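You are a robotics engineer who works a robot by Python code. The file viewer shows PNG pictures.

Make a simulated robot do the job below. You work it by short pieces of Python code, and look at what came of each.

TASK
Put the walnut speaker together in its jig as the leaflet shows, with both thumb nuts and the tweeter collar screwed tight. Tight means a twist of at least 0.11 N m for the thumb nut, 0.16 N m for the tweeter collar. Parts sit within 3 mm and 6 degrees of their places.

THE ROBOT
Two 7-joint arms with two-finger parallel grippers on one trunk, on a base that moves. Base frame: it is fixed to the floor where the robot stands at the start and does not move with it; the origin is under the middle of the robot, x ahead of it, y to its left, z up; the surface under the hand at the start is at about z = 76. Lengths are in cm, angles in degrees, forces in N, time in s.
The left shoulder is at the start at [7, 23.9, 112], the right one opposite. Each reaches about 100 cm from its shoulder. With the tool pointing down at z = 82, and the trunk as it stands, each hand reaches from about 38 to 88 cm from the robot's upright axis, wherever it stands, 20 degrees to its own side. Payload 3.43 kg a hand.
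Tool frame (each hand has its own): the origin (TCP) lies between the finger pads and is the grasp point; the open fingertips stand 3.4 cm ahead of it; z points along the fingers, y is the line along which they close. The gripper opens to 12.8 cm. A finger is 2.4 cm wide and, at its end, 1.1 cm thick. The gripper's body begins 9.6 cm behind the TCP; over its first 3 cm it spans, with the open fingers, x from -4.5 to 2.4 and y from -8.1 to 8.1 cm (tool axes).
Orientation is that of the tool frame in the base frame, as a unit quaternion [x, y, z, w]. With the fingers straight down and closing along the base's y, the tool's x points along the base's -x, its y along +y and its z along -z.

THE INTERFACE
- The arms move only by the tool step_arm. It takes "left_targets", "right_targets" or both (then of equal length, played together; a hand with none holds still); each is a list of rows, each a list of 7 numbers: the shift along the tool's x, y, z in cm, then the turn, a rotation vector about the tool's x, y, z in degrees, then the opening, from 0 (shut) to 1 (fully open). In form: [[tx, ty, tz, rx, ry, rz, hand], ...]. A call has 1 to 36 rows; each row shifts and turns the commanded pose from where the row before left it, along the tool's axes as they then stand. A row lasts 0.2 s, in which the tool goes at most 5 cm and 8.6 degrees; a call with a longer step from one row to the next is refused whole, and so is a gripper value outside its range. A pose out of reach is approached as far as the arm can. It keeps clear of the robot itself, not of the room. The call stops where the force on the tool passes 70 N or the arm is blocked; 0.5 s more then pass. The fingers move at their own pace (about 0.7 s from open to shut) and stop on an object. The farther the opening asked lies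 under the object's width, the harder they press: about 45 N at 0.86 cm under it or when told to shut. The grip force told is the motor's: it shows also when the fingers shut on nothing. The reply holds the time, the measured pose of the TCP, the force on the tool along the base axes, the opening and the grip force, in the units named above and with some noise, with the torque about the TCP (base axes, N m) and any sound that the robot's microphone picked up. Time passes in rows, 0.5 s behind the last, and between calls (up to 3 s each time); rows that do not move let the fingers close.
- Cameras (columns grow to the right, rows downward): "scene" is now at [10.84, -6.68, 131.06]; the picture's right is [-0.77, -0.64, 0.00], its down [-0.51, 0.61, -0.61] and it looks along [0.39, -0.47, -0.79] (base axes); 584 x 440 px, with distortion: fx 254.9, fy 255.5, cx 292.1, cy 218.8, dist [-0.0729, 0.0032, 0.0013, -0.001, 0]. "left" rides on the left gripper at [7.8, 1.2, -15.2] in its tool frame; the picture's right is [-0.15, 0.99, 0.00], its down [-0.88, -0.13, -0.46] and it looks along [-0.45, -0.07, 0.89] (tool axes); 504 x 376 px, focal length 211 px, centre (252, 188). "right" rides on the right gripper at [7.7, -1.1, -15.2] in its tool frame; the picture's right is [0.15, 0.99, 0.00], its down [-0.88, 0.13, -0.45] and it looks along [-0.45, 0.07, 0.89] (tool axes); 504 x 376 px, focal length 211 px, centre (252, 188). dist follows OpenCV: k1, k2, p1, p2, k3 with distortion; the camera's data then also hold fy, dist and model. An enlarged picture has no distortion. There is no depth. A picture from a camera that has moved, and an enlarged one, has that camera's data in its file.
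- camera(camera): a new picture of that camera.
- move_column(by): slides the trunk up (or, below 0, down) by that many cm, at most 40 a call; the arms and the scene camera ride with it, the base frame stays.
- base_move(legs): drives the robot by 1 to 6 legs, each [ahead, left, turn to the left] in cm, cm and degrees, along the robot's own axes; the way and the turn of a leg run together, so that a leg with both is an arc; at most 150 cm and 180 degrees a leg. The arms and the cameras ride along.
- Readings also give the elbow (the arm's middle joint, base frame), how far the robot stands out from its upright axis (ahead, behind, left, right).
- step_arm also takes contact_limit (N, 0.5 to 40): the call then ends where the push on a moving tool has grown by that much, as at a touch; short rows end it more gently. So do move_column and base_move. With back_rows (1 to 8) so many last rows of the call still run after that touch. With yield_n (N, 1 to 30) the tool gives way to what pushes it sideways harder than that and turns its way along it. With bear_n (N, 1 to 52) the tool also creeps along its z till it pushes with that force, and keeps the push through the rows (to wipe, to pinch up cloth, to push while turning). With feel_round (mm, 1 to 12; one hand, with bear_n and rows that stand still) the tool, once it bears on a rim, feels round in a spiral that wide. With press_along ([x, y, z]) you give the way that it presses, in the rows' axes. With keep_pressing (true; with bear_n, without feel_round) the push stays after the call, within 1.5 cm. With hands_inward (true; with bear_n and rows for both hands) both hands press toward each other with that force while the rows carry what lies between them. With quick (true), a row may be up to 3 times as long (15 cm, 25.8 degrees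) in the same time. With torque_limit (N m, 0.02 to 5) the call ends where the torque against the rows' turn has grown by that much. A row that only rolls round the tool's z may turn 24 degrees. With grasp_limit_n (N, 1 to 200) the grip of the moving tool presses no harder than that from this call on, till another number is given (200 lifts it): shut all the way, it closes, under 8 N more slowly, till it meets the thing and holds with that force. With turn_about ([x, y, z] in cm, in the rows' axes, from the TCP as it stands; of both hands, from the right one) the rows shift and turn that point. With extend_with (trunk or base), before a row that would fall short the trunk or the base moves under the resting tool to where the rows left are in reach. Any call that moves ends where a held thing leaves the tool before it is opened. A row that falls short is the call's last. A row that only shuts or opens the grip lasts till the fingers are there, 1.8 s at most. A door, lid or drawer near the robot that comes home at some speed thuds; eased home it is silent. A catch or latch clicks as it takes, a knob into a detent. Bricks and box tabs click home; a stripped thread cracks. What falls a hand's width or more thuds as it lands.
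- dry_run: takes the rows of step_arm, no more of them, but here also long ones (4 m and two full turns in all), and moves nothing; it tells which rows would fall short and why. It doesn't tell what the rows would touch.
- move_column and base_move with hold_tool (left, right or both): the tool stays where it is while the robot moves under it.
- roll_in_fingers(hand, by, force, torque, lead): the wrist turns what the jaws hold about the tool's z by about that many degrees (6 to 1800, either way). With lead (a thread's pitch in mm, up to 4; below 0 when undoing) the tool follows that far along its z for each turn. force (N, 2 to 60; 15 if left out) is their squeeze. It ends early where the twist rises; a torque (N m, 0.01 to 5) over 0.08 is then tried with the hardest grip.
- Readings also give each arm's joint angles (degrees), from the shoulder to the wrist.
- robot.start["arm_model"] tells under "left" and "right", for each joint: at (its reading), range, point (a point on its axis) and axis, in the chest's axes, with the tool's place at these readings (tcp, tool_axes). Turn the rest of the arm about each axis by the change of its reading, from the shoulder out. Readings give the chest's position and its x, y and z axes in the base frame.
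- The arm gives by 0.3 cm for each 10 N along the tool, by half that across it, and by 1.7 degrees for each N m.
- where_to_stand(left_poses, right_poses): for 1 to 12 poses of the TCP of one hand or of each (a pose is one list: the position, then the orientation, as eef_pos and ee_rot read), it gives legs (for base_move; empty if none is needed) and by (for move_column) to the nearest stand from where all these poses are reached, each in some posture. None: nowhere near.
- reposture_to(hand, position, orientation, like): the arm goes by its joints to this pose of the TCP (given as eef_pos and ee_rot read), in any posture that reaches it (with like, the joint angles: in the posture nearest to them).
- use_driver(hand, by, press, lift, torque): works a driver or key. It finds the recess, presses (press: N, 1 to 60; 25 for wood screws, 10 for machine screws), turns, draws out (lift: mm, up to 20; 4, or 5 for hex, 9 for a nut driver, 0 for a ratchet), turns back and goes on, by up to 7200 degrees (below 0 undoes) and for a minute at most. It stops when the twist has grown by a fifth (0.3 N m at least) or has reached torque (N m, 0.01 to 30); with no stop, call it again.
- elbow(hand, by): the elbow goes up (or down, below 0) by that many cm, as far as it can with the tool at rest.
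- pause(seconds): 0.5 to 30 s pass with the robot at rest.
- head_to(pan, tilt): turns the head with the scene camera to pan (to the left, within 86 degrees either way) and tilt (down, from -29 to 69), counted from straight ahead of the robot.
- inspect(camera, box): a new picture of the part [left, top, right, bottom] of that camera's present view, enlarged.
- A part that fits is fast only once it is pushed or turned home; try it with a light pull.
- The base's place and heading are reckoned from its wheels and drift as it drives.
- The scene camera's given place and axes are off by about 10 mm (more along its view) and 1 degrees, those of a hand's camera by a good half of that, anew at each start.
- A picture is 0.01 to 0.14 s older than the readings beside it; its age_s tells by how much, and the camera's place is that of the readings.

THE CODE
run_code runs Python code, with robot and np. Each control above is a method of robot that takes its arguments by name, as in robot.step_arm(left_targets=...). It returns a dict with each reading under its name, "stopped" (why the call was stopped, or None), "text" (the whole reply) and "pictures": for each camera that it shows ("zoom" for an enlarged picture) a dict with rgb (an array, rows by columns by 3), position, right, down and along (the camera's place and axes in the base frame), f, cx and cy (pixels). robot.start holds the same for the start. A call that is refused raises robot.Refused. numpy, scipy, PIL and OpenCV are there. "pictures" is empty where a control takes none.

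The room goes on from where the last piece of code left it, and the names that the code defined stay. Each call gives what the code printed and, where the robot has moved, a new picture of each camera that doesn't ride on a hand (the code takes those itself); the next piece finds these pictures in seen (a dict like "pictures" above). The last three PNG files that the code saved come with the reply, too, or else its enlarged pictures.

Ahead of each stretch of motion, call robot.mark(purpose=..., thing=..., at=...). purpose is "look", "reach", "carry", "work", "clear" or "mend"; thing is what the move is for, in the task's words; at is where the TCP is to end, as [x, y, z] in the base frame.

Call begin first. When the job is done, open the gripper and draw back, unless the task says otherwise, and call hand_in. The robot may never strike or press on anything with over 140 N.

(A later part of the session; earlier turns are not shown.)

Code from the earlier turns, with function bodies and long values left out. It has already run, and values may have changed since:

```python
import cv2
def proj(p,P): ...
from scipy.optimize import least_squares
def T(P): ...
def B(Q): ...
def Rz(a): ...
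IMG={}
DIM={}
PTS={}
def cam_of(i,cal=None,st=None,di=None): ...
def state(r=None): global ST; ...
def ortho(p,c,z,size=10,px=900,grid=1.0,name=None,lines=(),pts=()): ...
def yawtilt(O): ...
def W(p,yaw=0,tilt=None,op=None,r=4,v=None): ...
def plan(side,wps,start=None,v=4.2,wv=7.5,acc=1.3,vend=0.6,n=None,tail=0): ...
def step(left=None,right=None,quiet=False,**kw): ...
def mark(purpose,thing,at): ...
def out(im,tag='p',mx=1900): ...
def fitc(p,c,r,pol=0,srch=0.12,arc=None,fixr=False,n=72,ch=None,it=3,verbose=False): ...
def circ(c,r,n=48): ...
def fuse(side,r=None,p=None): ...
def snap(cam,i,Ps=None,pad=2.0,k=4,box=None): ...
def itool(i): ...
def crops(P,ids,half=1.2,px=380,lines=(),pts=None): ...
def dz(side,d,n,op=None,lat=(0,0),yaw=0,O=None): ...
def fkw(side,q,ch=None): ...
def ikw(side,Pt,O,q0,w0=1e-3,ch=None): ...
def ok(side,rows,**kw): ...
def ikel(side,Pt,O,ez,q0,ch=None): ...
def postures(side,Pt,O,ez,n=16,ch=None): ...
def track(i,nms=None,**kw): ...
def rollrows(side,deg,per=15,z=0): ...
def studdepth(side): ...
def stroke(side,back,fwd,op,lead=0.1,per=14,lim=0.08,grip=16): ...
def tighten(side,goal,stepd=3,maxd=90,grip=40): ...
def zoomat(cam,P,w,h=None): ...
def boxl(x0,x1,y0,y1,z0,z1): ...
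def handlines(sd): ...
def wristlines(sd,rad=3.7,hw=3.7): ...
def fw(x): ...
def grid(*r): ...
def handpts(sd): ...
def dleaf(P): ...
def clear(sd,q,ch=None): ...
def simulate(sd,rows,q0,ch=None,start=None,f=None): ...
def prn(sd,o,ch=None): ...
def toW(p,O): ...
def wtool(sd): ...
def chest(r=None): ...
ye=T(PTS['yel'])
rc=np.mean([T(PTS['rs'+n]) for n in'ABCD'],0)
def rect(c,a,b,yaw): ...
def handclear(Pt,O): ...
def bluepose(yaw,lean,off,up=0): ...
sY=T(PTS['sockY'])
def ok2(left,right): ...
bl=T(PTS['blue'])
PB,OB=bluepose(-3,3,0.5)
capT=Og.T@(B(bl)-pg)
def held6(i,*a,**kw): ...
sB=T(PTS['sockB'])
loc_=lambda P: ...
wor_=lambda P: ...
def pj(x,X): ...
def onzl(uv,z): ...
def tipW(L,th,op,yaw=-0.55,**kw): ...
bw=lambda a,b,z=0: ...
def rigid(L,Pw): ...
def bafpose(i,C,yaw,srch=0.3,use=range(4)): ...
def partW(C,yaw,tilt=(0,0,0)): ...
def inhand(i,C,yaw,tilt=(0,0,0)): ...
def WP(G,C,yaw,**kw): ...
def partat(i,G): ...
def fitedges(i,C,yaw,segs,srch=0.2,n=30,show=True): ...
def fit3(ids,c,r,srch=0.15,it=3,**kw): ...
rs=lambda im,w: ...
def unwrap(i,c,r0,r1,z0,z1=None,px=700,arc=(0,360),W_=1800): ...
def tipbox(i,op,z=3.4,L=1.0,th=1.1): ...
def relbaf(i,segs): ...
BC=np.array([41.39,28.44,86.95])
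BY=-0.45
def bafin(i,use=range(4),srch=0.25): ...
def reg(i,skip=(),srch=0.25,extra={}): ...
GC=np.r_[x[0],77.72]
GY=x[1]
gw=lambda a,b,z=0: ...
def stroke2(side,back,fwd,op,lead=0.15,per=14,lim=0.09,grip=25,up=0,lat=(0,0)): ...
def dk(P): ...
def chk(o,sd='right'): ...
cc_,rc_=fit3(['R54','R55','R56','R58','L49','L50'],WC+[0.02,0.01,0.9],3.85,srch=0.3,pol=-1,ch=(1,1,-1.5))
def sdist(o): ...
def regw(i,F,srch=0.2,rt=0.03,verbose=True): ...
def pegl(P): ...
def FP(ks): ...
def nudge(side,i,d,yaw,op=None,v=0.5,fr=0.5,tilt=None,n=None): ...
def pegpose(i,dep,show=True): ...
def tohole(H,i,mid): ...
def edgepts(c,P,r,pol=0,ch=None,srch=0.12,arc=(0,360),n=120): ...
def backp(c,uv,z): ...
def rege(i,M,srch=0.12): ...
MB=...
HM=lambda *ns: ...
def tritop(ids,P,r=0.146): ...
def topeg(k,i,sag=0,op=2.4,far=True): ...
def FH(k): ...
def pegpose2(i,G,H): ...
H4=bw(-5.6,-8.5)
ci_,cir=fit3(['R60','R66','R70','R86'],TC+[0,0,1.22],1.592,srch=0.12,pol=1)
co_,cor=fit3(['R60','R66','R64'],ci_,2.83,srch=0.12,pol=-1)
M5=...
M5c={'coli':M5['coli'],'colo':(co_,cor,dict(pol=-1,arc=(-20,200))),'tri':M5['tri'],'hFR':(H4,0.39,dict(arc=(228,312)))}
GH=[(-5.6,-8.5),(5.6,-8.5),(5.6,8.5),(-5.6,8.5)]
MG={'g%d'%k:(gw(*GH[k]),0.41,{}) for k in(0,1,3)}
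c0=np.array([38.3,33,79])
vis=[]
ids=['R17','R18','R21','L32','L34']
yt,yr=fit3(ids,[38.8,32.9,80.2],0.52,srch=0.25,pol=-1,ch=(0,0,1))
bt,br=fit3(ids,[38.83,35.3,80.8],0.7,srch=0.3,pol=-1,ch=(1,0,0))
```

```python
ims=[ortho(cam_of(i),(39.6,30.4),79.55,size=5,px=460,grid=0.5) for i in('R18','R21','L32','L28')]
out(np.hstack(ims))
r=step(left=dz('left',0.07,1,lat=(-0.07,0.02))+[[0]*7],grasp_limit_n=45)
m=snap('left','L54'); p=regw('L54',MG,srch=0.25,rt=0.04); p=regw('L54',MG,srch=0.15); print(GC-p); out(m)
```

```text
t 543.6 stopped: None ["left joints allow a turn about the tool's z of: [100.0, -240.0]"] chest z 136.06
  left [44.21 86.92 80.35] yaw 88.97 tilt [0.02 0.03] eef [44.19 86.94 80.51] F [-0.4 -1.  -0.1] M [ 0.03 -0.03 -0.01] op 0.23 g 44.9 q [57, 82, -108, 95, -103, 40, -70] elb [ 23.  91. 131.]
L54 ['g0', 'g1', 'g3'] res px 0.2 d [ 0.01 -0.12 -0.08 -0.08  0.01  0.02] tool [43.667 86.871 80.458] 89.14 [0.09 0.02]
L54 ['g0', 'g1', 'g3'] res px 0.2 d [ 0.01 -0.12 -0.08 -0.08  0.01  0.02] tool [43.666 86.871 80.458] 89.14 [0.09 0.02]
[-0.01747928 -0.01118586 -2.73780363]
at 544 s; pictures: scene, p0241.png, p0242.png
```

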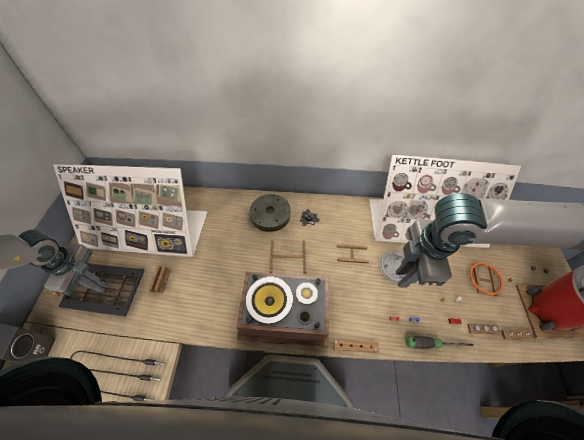

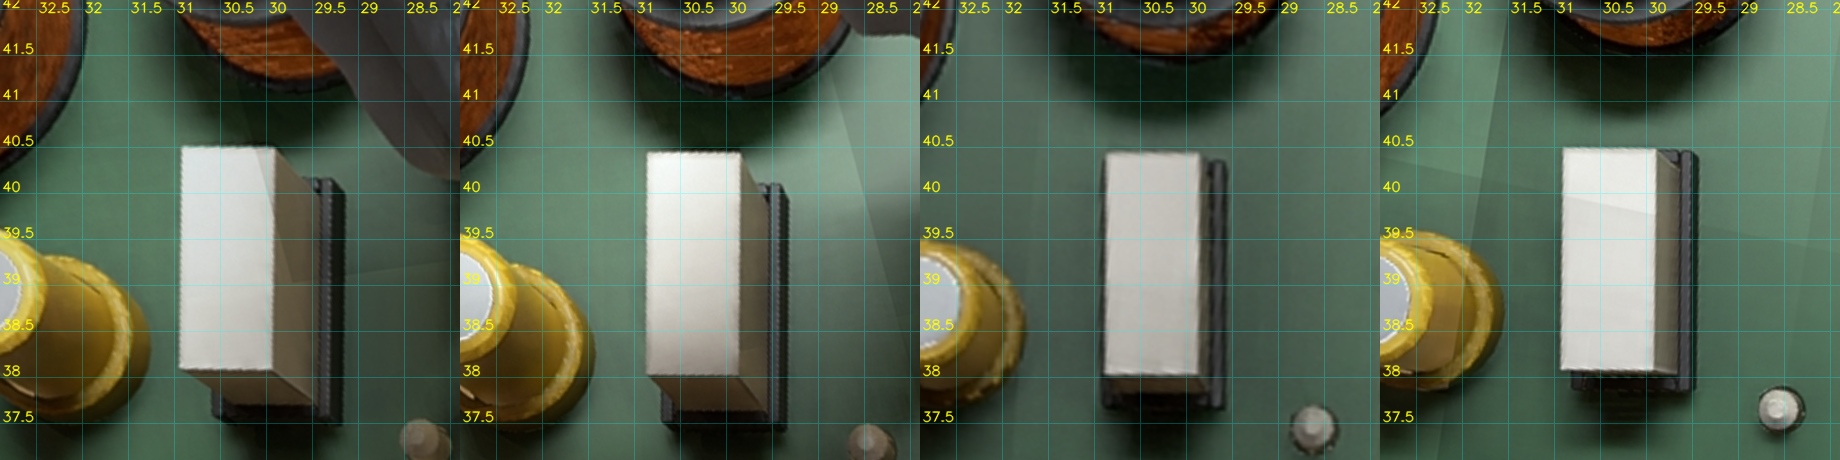

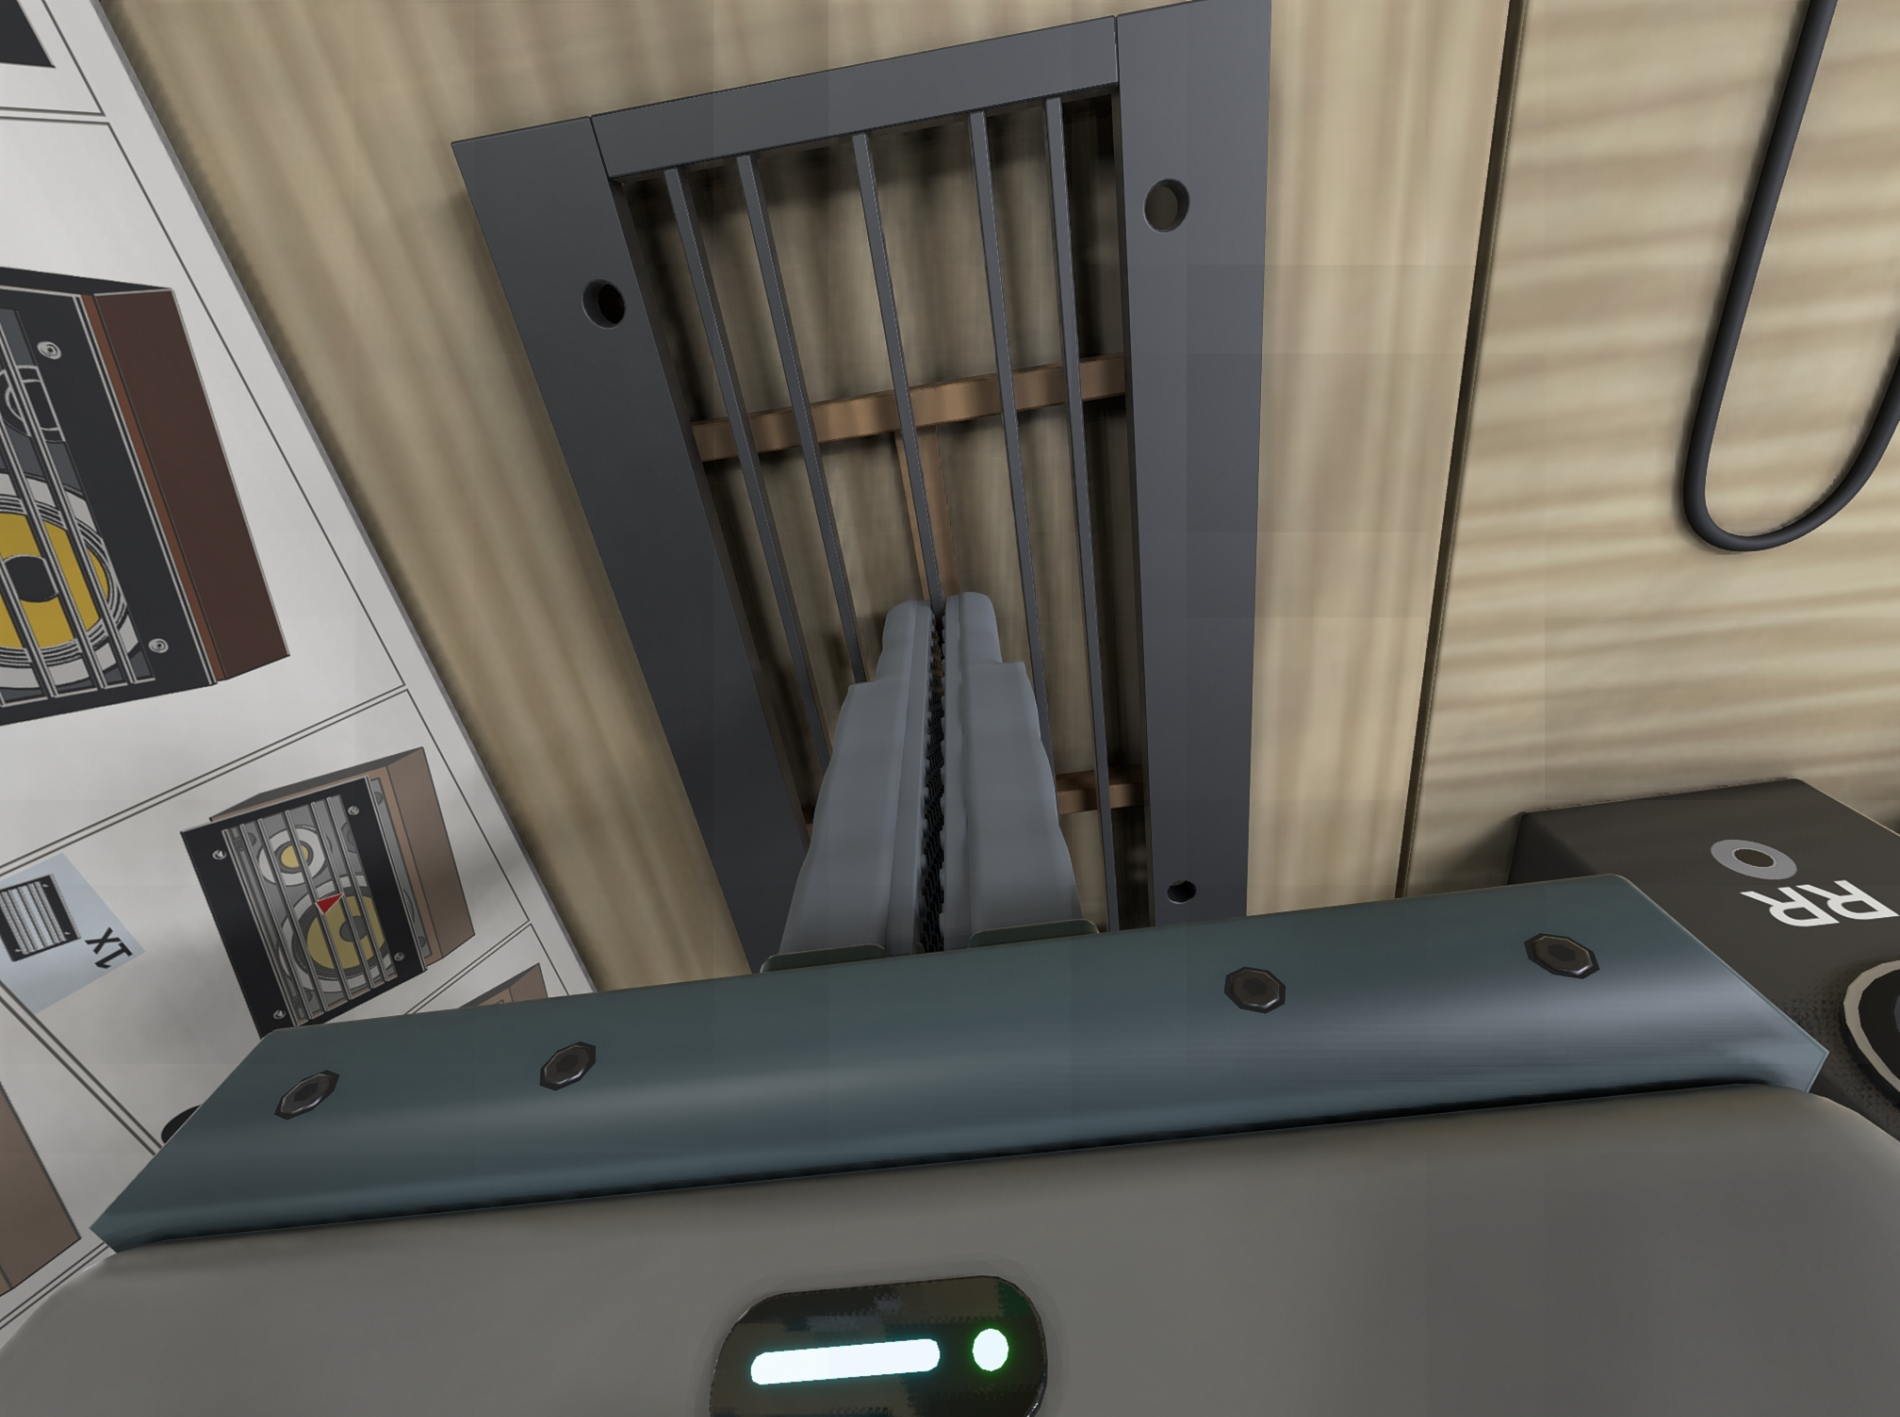

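```python
GG=inhand('L54',GC,GY); print(GG[0])
p=T(itool('L54')[0])
wl=[W(p+[0,0,3.5],89.14,r=1.5),W([43.2,76,91],89.2,r=6),W([42.2,56,95.4],89.4,r=6),WP(GG,BC+[0,1.0,5.2],BY,r=1.2),WP(GG,BC+[0,0,3.95],BY)]
rl=plan('left',wl,start=itool('L54'),v=3.8,acc=1.0); print(len(rl))
prn('left',simulate('left',rl,ST['left_joint angles'])[::2]); ok('left',rl)
mark('carry','grille',BC+[0,0,5.35])
r=step(left=rl)
m=snap('left','L55'); out(m)
```

```text
[0.01572635 0.01614111 2.73778953]
21
[43.6 87.  81.8] [58, 84, -108, 97, -103, 41, -70] 0.0 [ 22.  92. 131.] [10.3 22.4 38.2 40.4]
[43.4 84.3 85.8] [61, 87, -105, 105, -106, 48, -65] 0.0 [ 20.  92. 133.] [11.8 24.6 38.3 40.6]
[43.1 78.1 89.6] [63, 88, -103, 117, -112, 55, -53] 0.0 [ 20.  92. 133.] [14.  26.7 38.6 40.9]
[42.8 71.4 92.2] [65, 85, -102, 127, -116, 62, -41] 0.0 [ 22.  92. 132.] [15.6 28.3 38.9 41.2]
[42.4 64.3 93.8] [65, 79, -101, 135, -120, 69, -27] 0.0 [ 26.  91. 131.] [16.7 29.4 39.3 41.6]
[42.1 57.1 95.1] [66, 69, -100, 141, -121, 77, -13] 0.0 [ 32.  88. 128.] [17.9 30.6 39.6 41.9]
[41.8 49.9 95.5] [65, 57, -99, 143, -122, 83, 0] 0.0 [ 39.  83. 125.] [20.5 31.4 39.9 42.2]
[41.6 42.6 95.4] [64, 44, -98, 142, -122, 89, 10] 0.0 [ 45.  76. 121.] [24.9 26.7 40.1 42.4]
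[41.4 35.5 95.3] [63, 32, -97, 138, -121, 93, 18] 0.0 [ 49.  68. 119.] [30.2 22.7 40.3 42.6]
[41.2 30.5 95.2] [63, 23, -96, 134, -120, 95, 21] 0.0 [ 51.  63. 117.] [34.4 21.3 40.5 42.8]
[41.2 28.6 93.9] [62, 21, -97, 131, -121, 95, 22] 0.0 [ 51.  61. 116.] [35.7 21.1 40.5 42.8]
t 548.5 stopped: None ["left joints allow a turn about the tool's z of: [230.0, -160.0]"] chest z 135.85
  left [41.62 28.36 93.72] yaw 89.28 tilt [-0.15 -0.02] eef [41.74 28.37 93.77] F [ 0.1  0.1 -2.3] M [ 0.03 -0.02 -0.01] op 0.23 g 44.7 q [62, 21, -98, 132, -121, 94, 22] elb [ 52.  61. 117.]
at 549 s; pictures: scene, p0243.png
```

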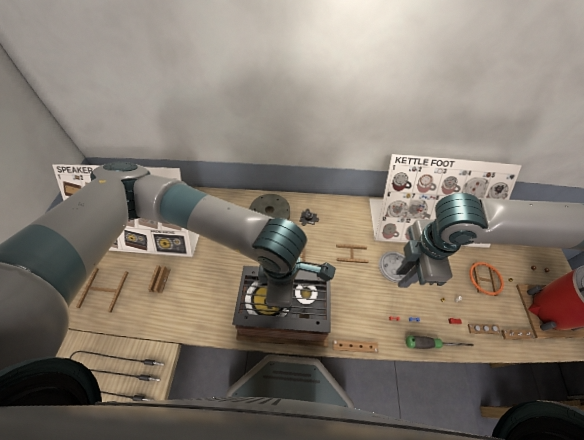

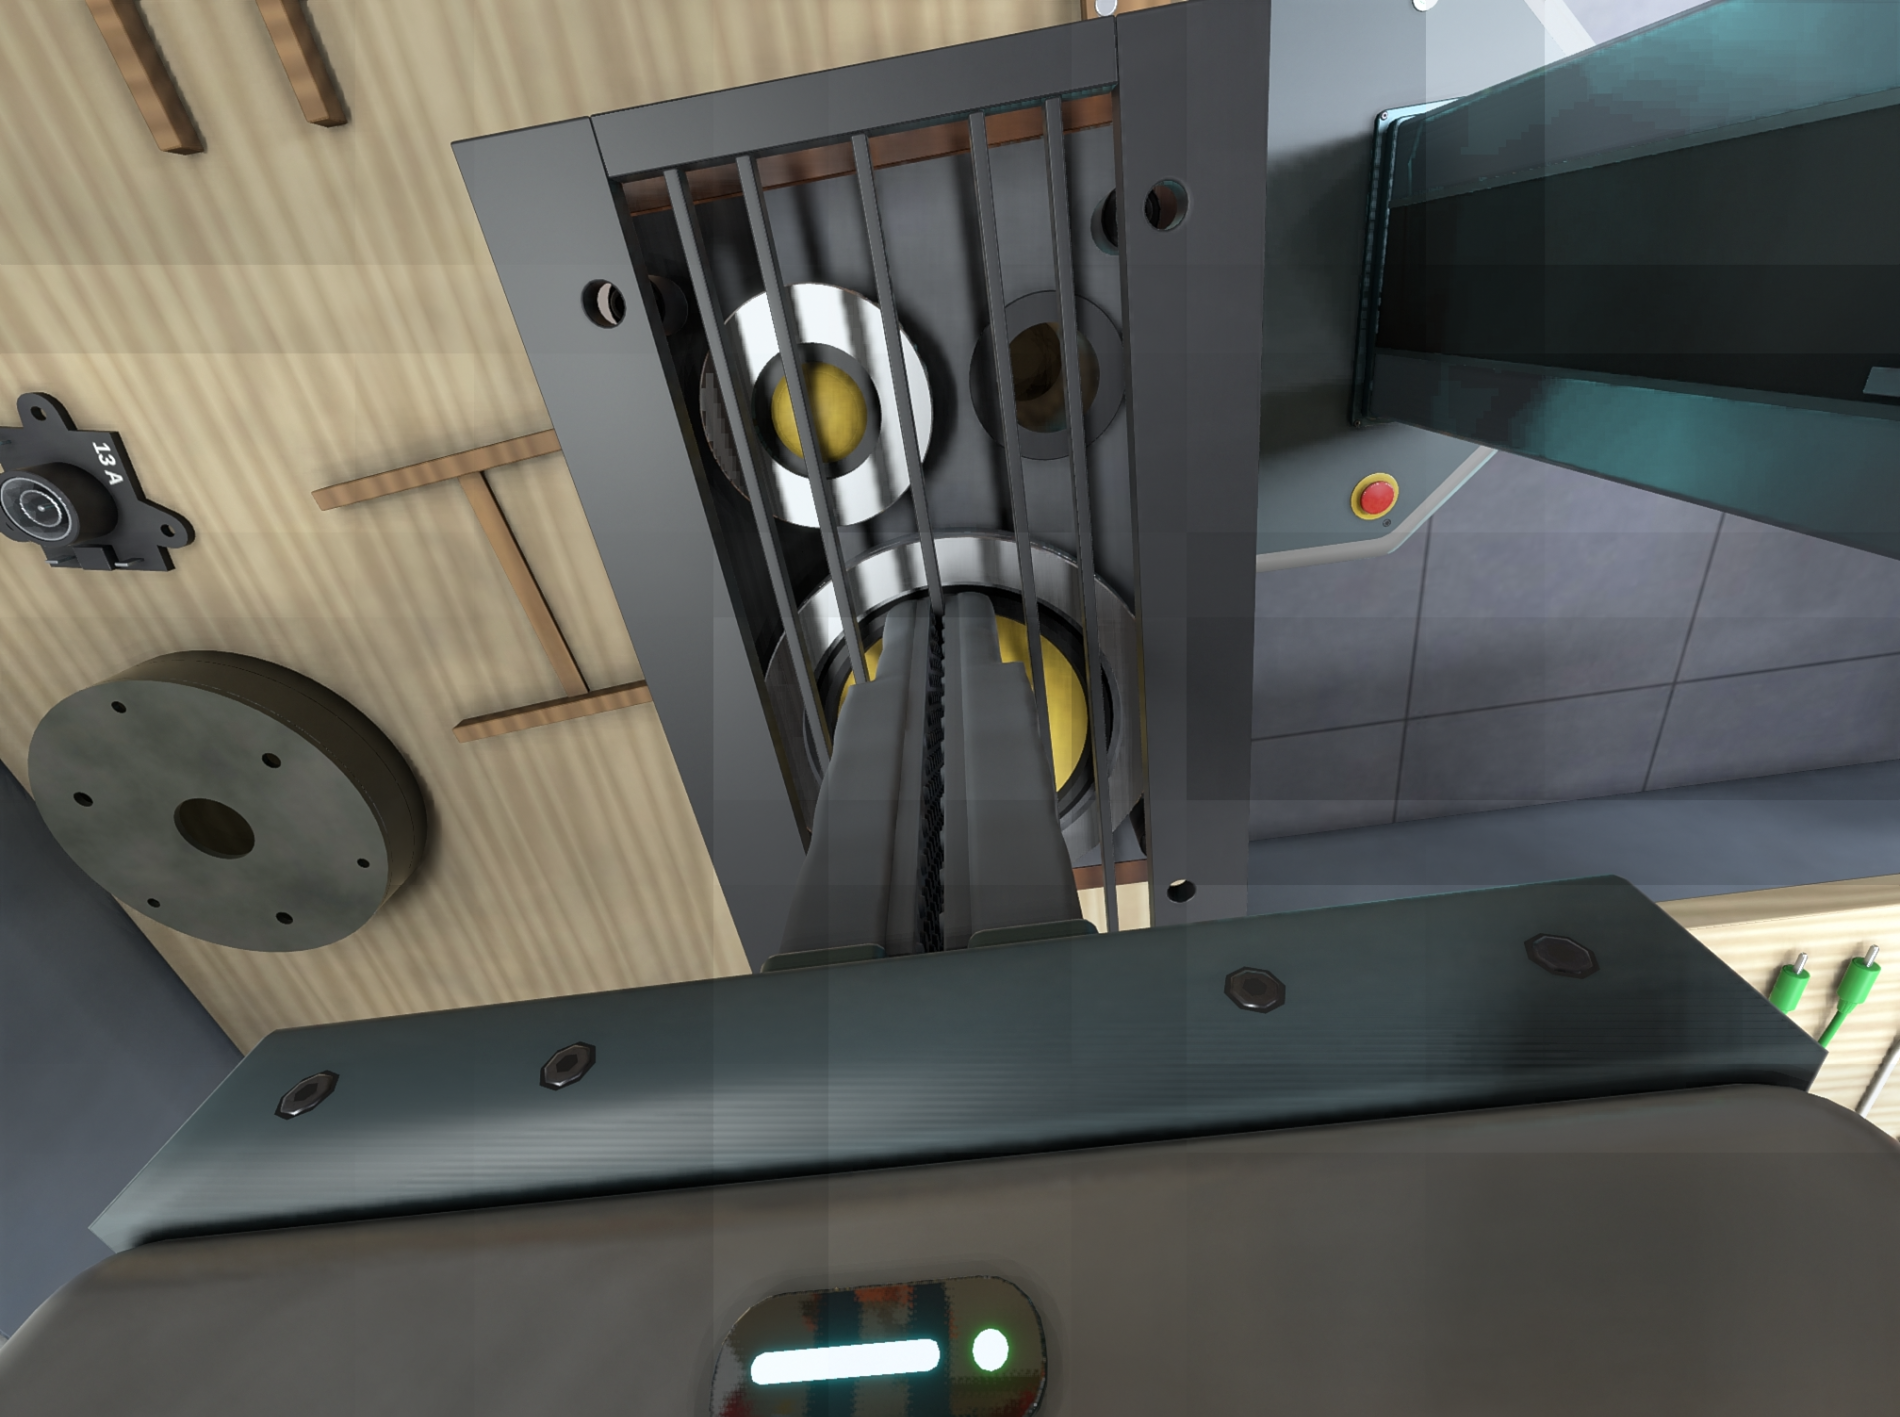

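```python
def gmask(i):
    C,rv=partat(i,GG); c=cam_of(i); p,O=itool(i)
    def f(uv):
        okk=np.ones(len(uv),bool)
        for dz_ in(0,-0.3,-0.6,-0.8):
            X=(backp(c,uv,C[2]+dz_)-C)@Rz(rv[2]); a=np.abs(X[:,0]); 
            okk&=(a<4.7)&(np.abs(X[:,1])<10.4)
            if dz_>-0.7:
                for s_ in(0,2.2,3.6): okk&=np.abs(a-s_)>0.27
        for h in np.linspace(-3.4,9.6,27):
            X=(B(backp(c,uv,T(p)[2]+h))-p)@O; okk&=~((np.abs(X[:,0])<1.5)&(np.abs(X[:,1])<(1.4 if h<0.9 else 2.3)))
        return okk
    return f
def regm(i,M,srch=0.15,lines=()):
    for it in range(3):
        c=cam_of(i); mk=gmask(i); U={}
        for n,(P,r,kw) in M.items():
            u=edgepts(c,P,r,srch=srch if it==0 else 0.06,n=int(np.clip(r*40,24,200)),**kw); u=u[mk(u)] if len(u) else u
            if len(u)>6: U[n]=u
        def fn(d):
            c=cam_of(i,di={i:d}); return np.r_[np.concatenate([np.linalg.norm(backp(c,u,M[n][0][2])[:,:2]-M[n][0][:2],axis=1)-M[n][1] for n,u in U.items()])/0.012,d/np.array([.12,.12,.12,.06,.06,.1])]
        s_=least_squares(fn,DIM.get(i,np.zeros(6)),loss='soft_l1' if it==0 else 'cauchy'); DIM[i]=s_.x
    e=fn(s_.x)[:-6]*0.012; k=0; rep_=[]
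    for n,u in U.items(): x=e[k:k+len(u)]; k+=len(u); rep_.append((n,len(u),round(float(np.median(x)),3),round(float(np.mean(np.abs(x)<0.02)),2)))
    C,rv=partat(i,GG); print(i,rep_,'d',s_.x.round(2),'\n grille-BC',(C-BC).round(3),'tilt',rv[:2].round(2),'dyaw %.2f'%(rv[2]-BY)); return C,rv
M6={'coli':(ci_,cir,dict(pol=1)),'colo':(co_,cor,dict(pol=-1,arc=(-20,200))),'tri':MB['tri'],'cone':MB['cone'],'port':MB['port']}
C,rv=regm('L55',M6,srch=0.2)
Ls=[circ(P,r) for P,r,kw in M6.values()]+[circ(C+Rz(rv[2])@np.array([*g,0]),0.41) for g in GH]+[circ(bw(*g,2.51),0.15) for g in GH]+[circ(bw(*g,2.3),0.34) for g in GH]+[rect(BC,6.3,10.3,BY)]
out(crops(bw(0,-4,1),['L55'],half=8.5,px=1500,lines=Ls))
```

```text
L55 [('coli', 36, -0.004, 1.0), ('colo', 77, 0.003, 0.92), ('tri', 40, -0.002, 0.68), ('cone', 20, 0.006, 1.0), ('port', 25, -0.002, 1.0)] d [-0.03 -0.    0.05 -0.01  0.2   0.23] 
 grille-BC [-0.089 -0.018  4.015] tilt [-0.18  0.2 ] dyaw -0.28
at 549 s; pictures: p0244.png
```

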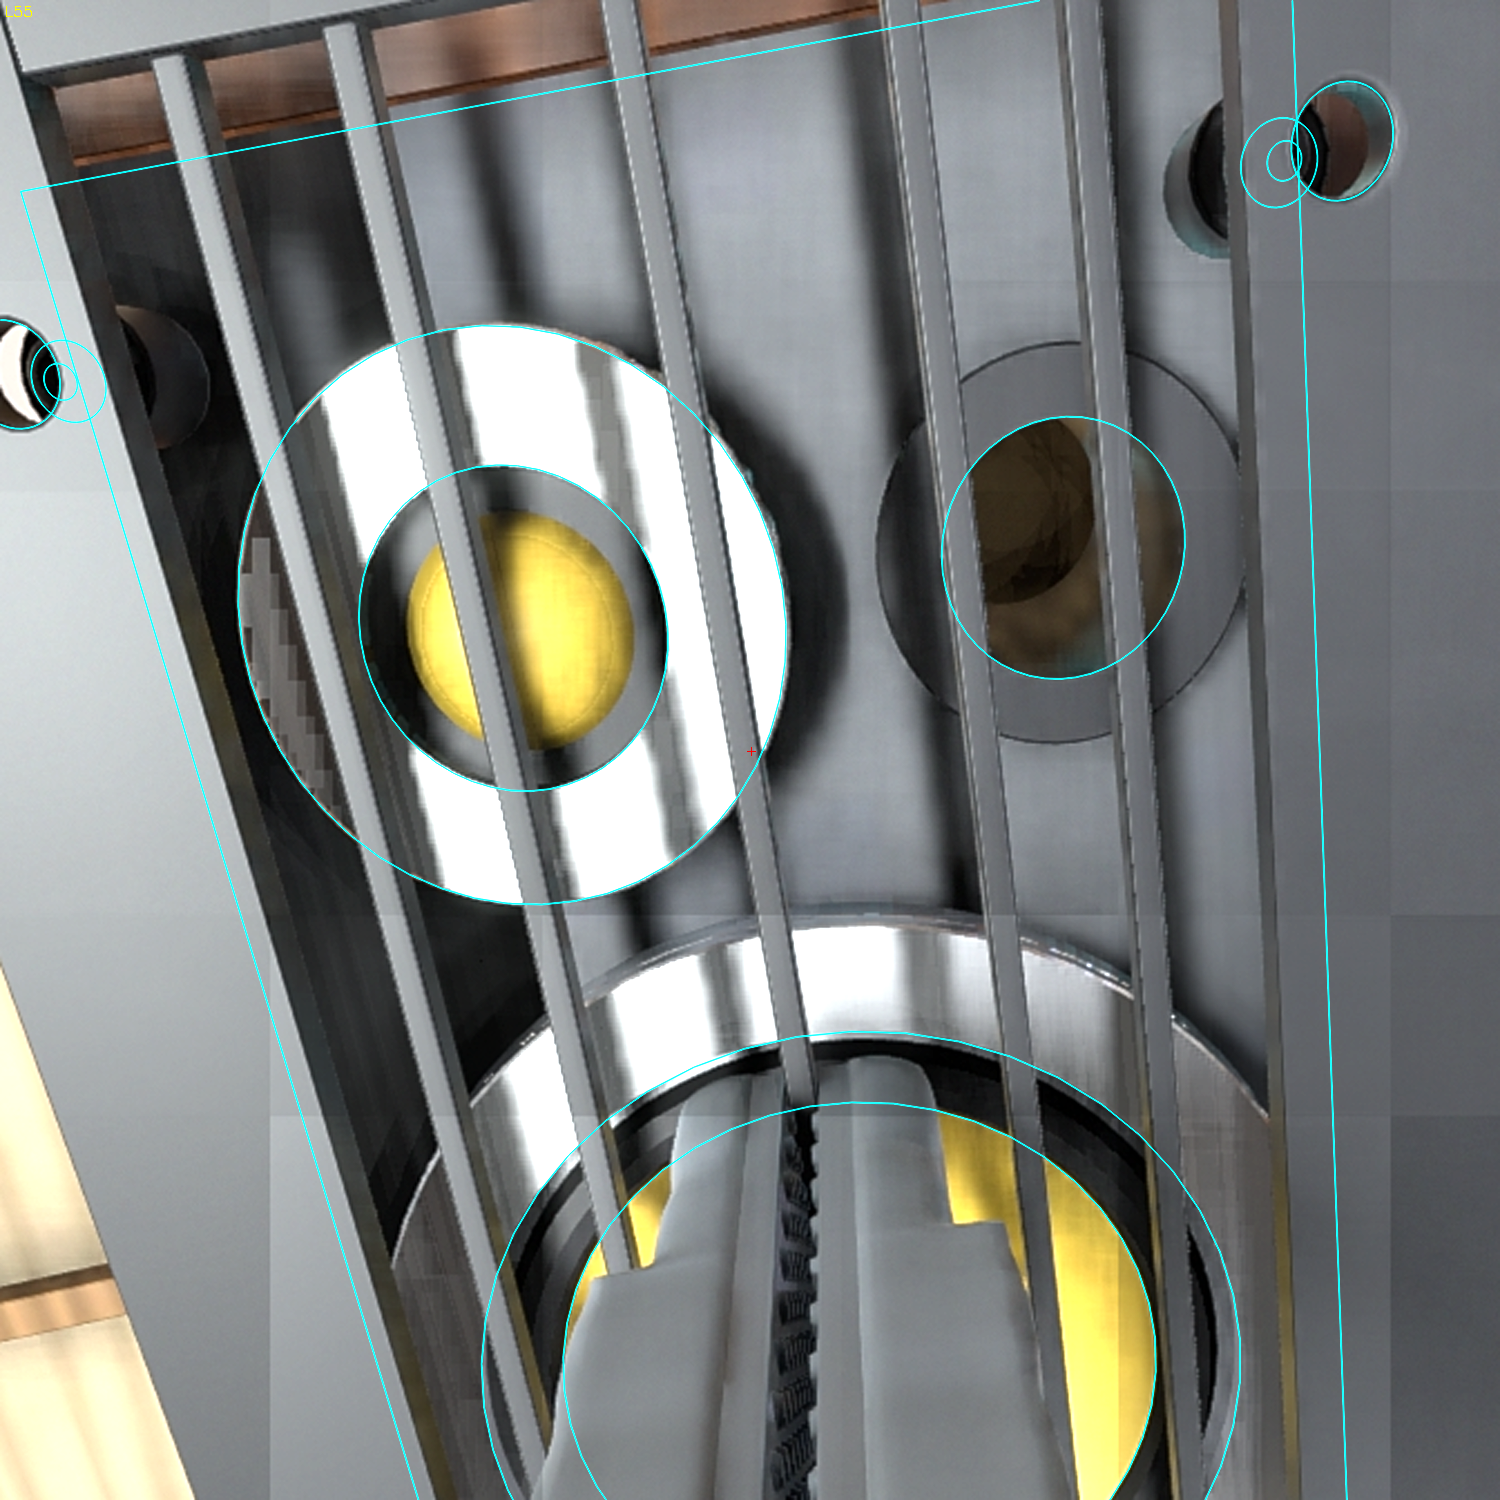

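```python
M7={k:v for k,v in M6.items() if k!='tri'}
DIM['L55']=np.zeros(6); C,rv=regm('L55',M7,srch=0.2)
M8={'coli':M5['coli'],'colo':M5c['colo'],'cone':M5['cone'],'hFR':(H4,0.39,dict(arc=(220,320)))}
DIM['R98']=np.zeros(6); rege('R98',M8,srch=0.25)
tr0=MB['tri'][0]; Ls=[circ(tr0,4.794,96),circ(tr0,6.021,96),circ(cc_,rc_,96),circ([*tr0[:2],87.0],6.03,96)]
out(np.vstack([crops(tr0+[0,-4.5,0],['L55','R98'],half=4,px=940,lines=Ls),crops(tr0+[0,-4.5,0],['R86','R90'],half=4,px=940,lines=Ls)]))
```

```text
L55 [('coli', 36, -0.005, 1.0), ('colo', 77, 0.002, 0.92), ('cone', 20, 0.002, 1.0), ('port', 25, -0.002, 1.0)] d [-0.02  0.    0.05  0.    0.16  0.23] 
 grille-BC [-0.09  -0.016  4.011] tilt [-0.2   0.17] dyaw -0.29
R98 [('coli', 47, -0.004, 0.77), ('colo', 84, 0.0, 0.82), ('cone', 114, -0.001, 0.67), ('hFR', 24, 0.014, 0.75)] d [ 0.1   0.29  0.01  0.83 -0.09 -0.2 ] tool [35.661 20.102 92.679] 89.75 [-1.   -0.16]
at 549 s; pictures: p0245.png
```

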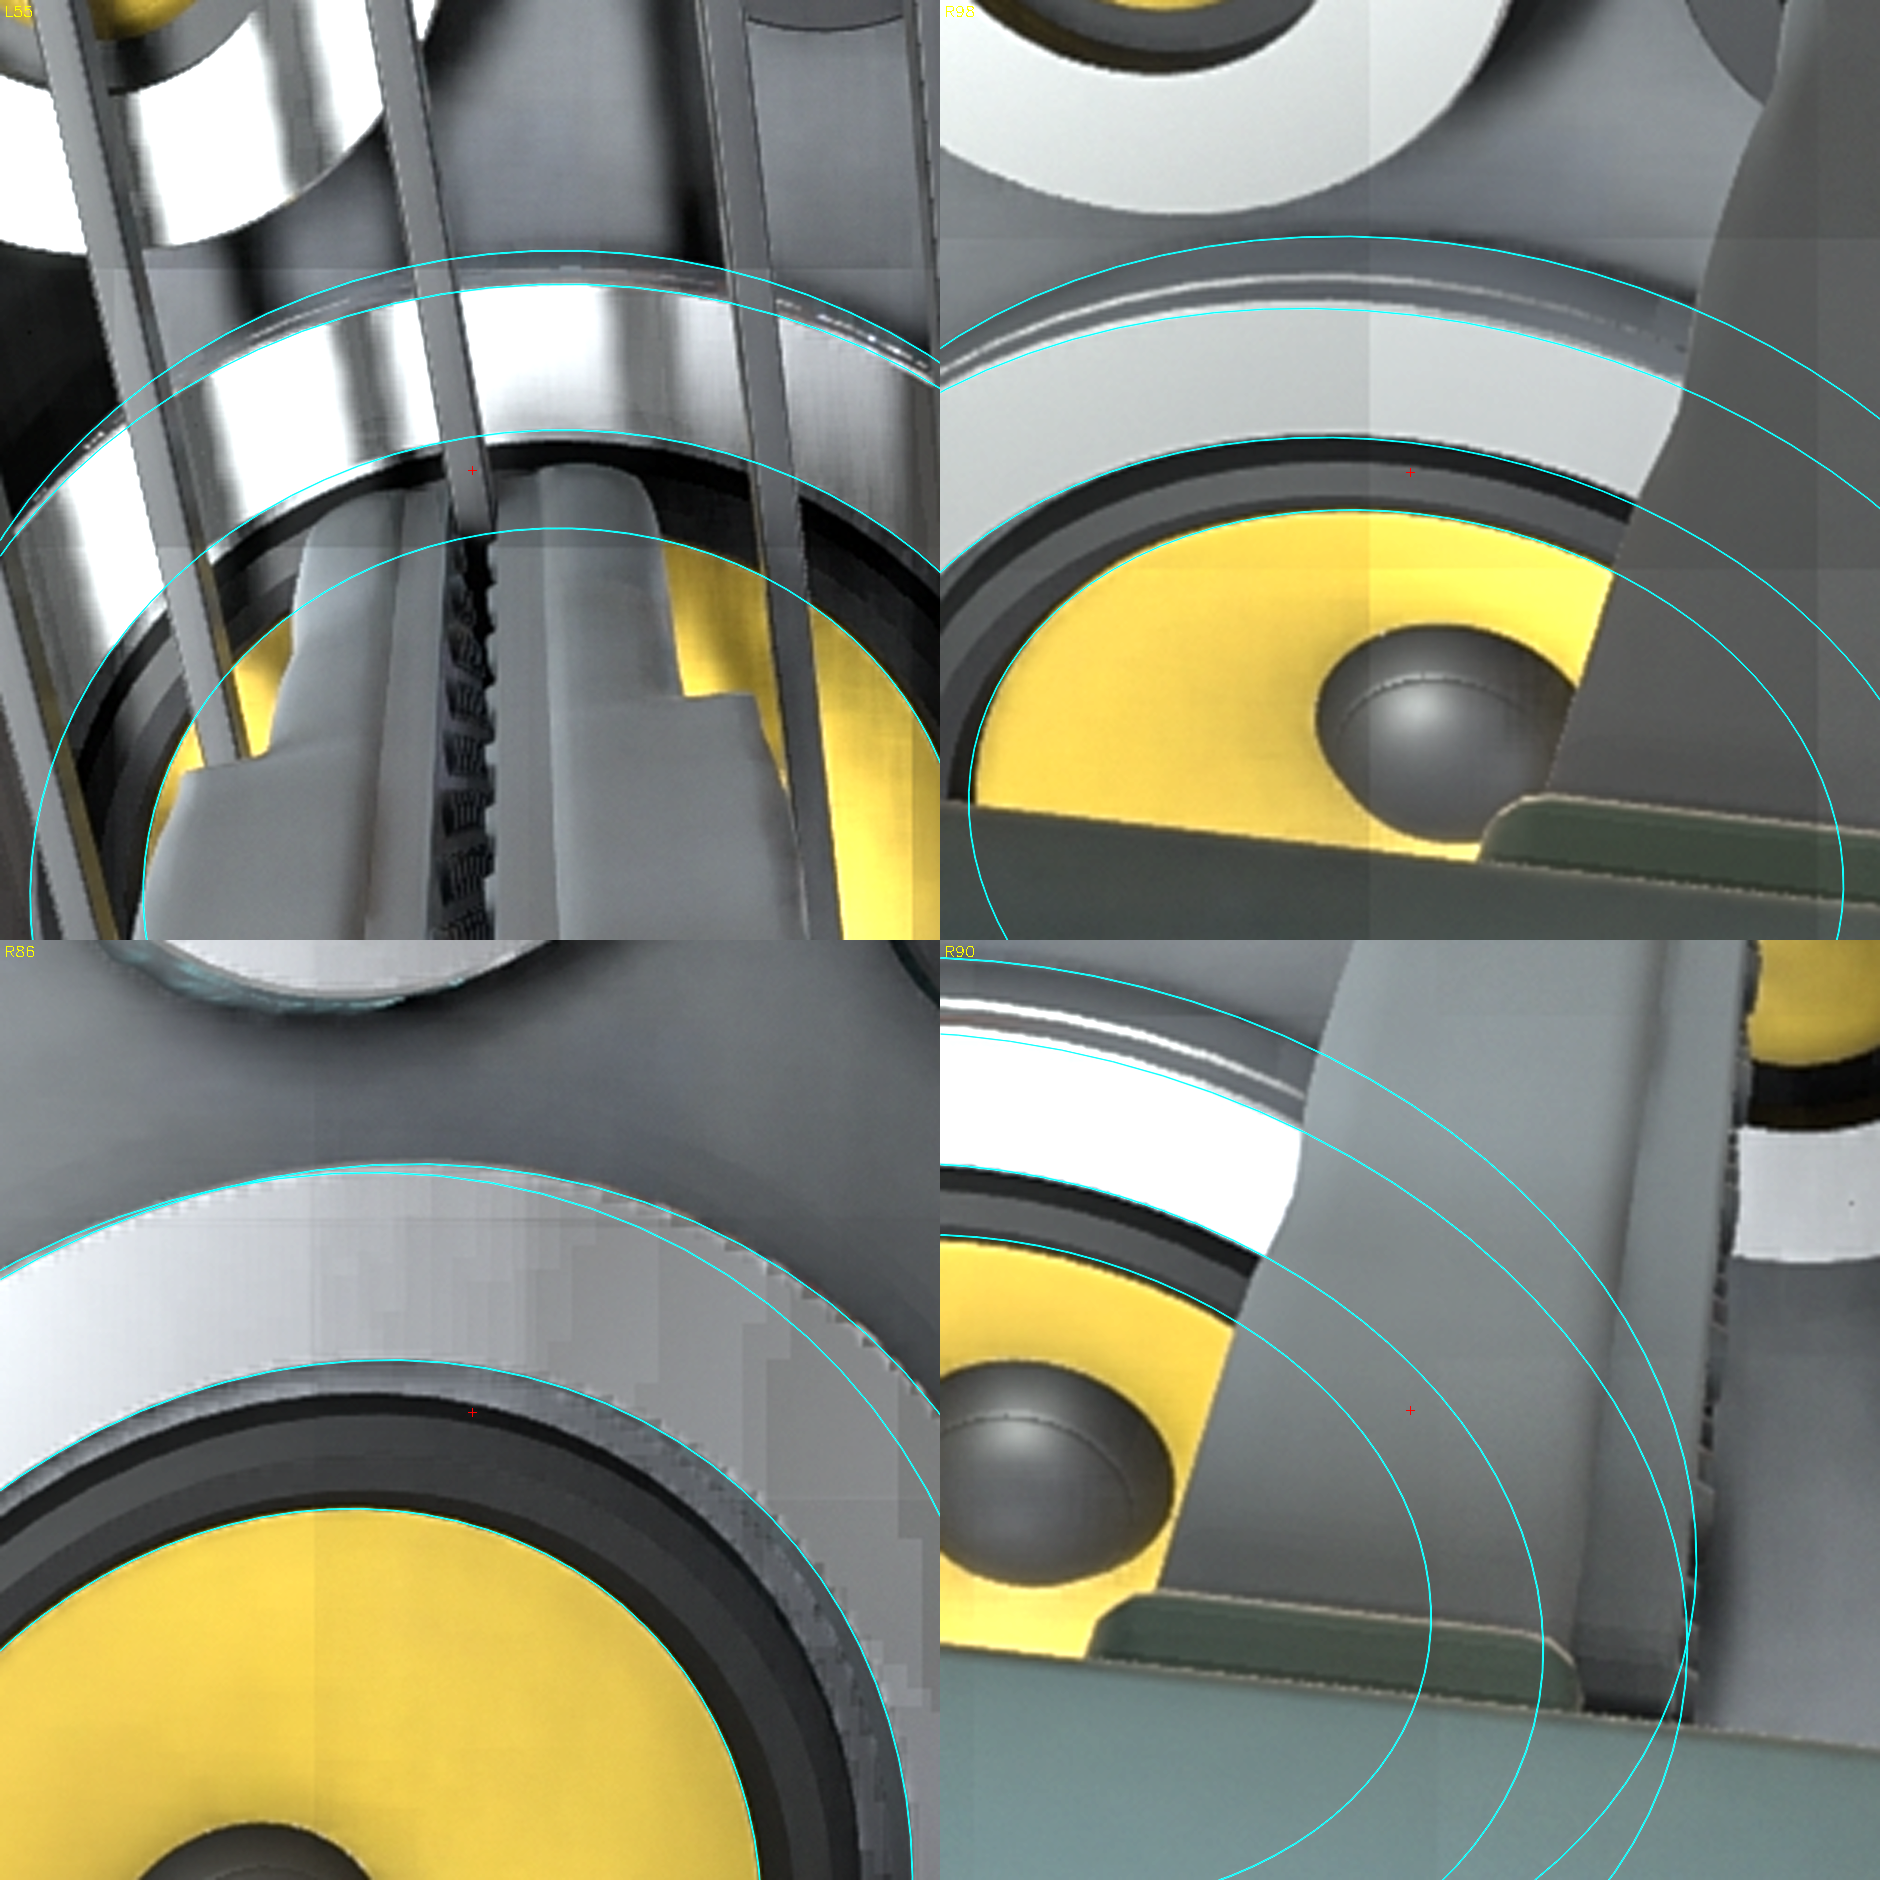

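```python
M7['tro']=(tr0,6.0,dict(pol=-1,arc=(225,315)))
p=T(itool('L55')[0]); y=yawtilt(itool('L55')[1]); print(y)
rl=plan('left',[W(p+[0.075,0.0,-0.5],y[0]+0.26,tilt=[-0.05,0.15,0],op=0,v=0.2)],start=itool('L55'),vend=0.2,n=3); print(np.round(rl,3))
r=step(left=rl,contact_limit=3)
m=snap('left','L56'); C,rv=regm('L56',M7,srch=0.2); print(yawtilt(fuse('left')[1]))
Ls=[circ(P,r) for P,r,kw in M7.values()]+[circ(C+Rz(rv[2])@np.array([*g,0]),0.41) for g in GH]+[circ(bw(*g,2.51),0.15) for g in GH]+[circ(bw(*g,2.3),0.34) for g in GH]+[circ(bw(*g,0.1),0.63) for g in GH]
out(np.hstack([crops(bw(*GH[k],2.0),['L56'],half=1.8,px=630,lines=Ls) for k in(1,0,3)]))
```

```text
(np.float64(89.24999615670619), array([-0.10576355,  0.19761925,  0.        ]))
[[-0.001 -0.026  0.167  0.016 -0.019 -0.087  0.   ]
 [-0.001 -0.026  0.167  0.016 -0.019 -0.087  0.   ]
 [-0.    -0.025  0.167  0.016 -0.019 -0.087  0.   ]]
t 550.2 stopped: None ["left joints allow a turn about the tool's z of: [230.0, -160.0]"] chest z 135.85
  left [41.93 28.5  92.95] yaw 89.58 tilt [-0.04 -0.04] eef [41.77 28.67 93.12] F [-0.4  0.3 -1.7] M [ 0.    0.02 -0.01] op 0.23 g 45.3 q [62, 21, -98, 131, -122, 94, 22] elb [ 51.  61. 116.]
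L56 [('coli', 49, -0.005, 1.0), ('colo', 78, 0.003, 0.99), ('cone', 16, -0.002, 0.88), ('port', 19, -0.001, 0.89), ('tro', 103, 0.003, 0.86)] d [-0.15 -0.1  -0.14 -0.27  0.47  0.16] 
 grille-BC [0.097 0.109 3.461] tilt [0.18 0.42] dyaw 0.29
(np.float64(89.59147303144243), array([-0.07718514, -0.00436701,  0.        ]))
at 550 s; pictures: scene, p0246.png
```

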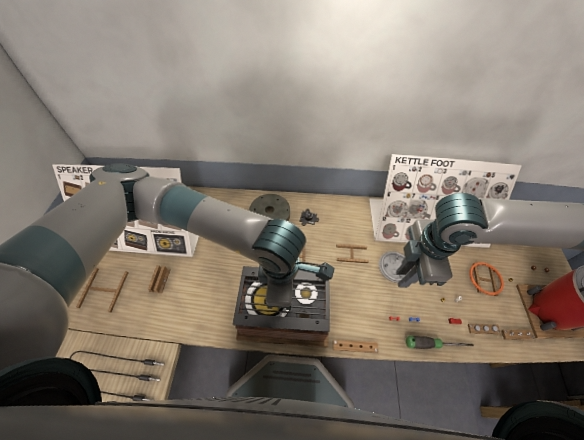

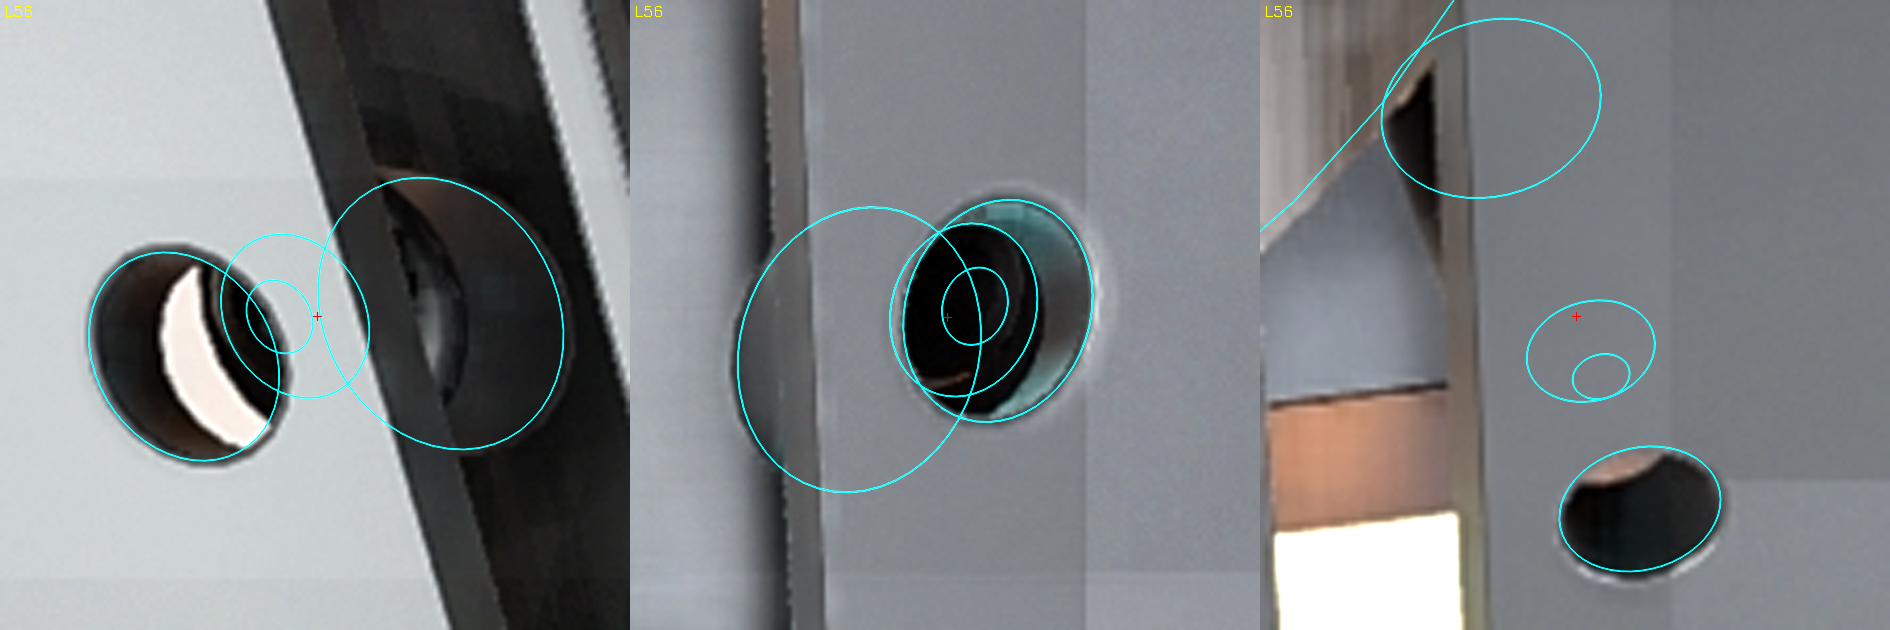

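```python
def linepts(c,P0,P1,srch=0.12,n=60):
    "dark ridge (gap line) points along a level segment"
    L_=P0+(P1-P0)*np.linspace(0,1,n)[:,None]; e=(P1-P0)/np.linalg.norm(P1-P0); nr=np.array([-e[1],e[0],0]); t=np.linspace(-srch,srch,41); im=c['rgb'].astype(np.float32).sum(2)
    uv=proj(c,B((L_[:,None,:]+nr*t[None,:,None]).reshape(-1,3))).reshape(n,41,2).astype(np.float32)-0.5
    S=cv2.remap(im,uv[...,0],uv[...,1],cv2.INTER_CUBIC); s1=cv2.GaussianBlur(S,(0,0),sigmaX=0.02/(t[1]-t[0]),sigmaY=0.01); g=np.gradient(np.gradient(s1,axis=1),axis=1)
    j=np.clip(g[:,2:-2].argmax(1)+2,2,38); ii=np.arange(n); g0,g1,g2=g[ii,j-1],g[ii,j],g[ii,j+1]
    d=t[j]+np.clip(0.5*(g0-g2)/(g0-2*g1+g2-1e-9),-1,1)*(t[1]-t[0]); h,w=im.shape
    okk=(j>2)&(j<38)&(uv[:,:,1].min(1)>2)&(uv[:,:,1].max(1)<h-2)
    return proj(c,B((L_+nr*d[:,None])[okk])) if okk.any() else np.zeros((0,2))
for i,b0 in(('R64',-10.45),('R65',-10.45),('R58',-10.45),('R57',-10.45),('R66',10.45),('L49',10.45),('L50',10.45),('R79',10.45),('R58',10.45)):
    c=cam_of(i); u=linepts(c,bw(-4.5,b0),bw(4.5,b0),srch=0.2)
    if len(u)<10: continue
    X=(backp(c,u,86.95)-BC)@Rz(BY); x=least_squares(lambda x:X[:,1]-x[0]-np.radians(x[1])*X[:,0],[b0,0],loss='cauchy',f_scale=0.01); print(i,len(u),x.x.round(3),np.mean(np.abs(x.fun)<0.02).round(2))
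for i in('R64','R65','L49','L50'):
    print(i,[np.round(v,3) for v in fitc(cam_of(i),bw(-3.6,-5.4,0.3),1.296,srch=0.1,pol=1)],[np.round(v,3) for v in fitc(cam_of(i),ci_,cir,srch=0.1,pol=1)])
```

```text
R58 60 [-10.477   0.051] 0.7
R57 60 [-1.0479e+01 -1.0000e-03] 0.68
R66 55 [ 1.0473e+01 -1.0000e-02] 0.58
L49 60 [ 1.0472e+01 -1.0000e-03] 1.0
L50 60 [10.472 -0.025] 1.0
R79 59 [10.476 -0.022] 0.68
R58 60 [10.469  0.019] 1.0
R64 [array([37.747, 23.068, 87.25 ]), np.float64(1.295), np.float64(0.958)] [array([43.546, 22.823, 88.258]), np.float64(1.591), np.float64(1.0)]
R65 [array([37.747, 23.067, 87.25 ]), np.float64(1.295), np.float64(0.944)] [array([43.544, 22.823, 88.258]), np.float64(1.591), np.float64(1.0)]
L49 [array([37.747, 23.069, 87.25 ]), np.float64(1.297), np.float64(0.917)] [array([43.548, 22.772, 88.258]), np.float64(1.588), np.float64(0.556)]
L50 [array([37.748, 23.068, 87.25 ]), np.float64(1.297), np.float64(0.931)] [array([43.554, 22.756, 88.258]), np.float64(1.579), np.float64(0.625)]
at 550 s; pictures: none, as the robot has not moved
```

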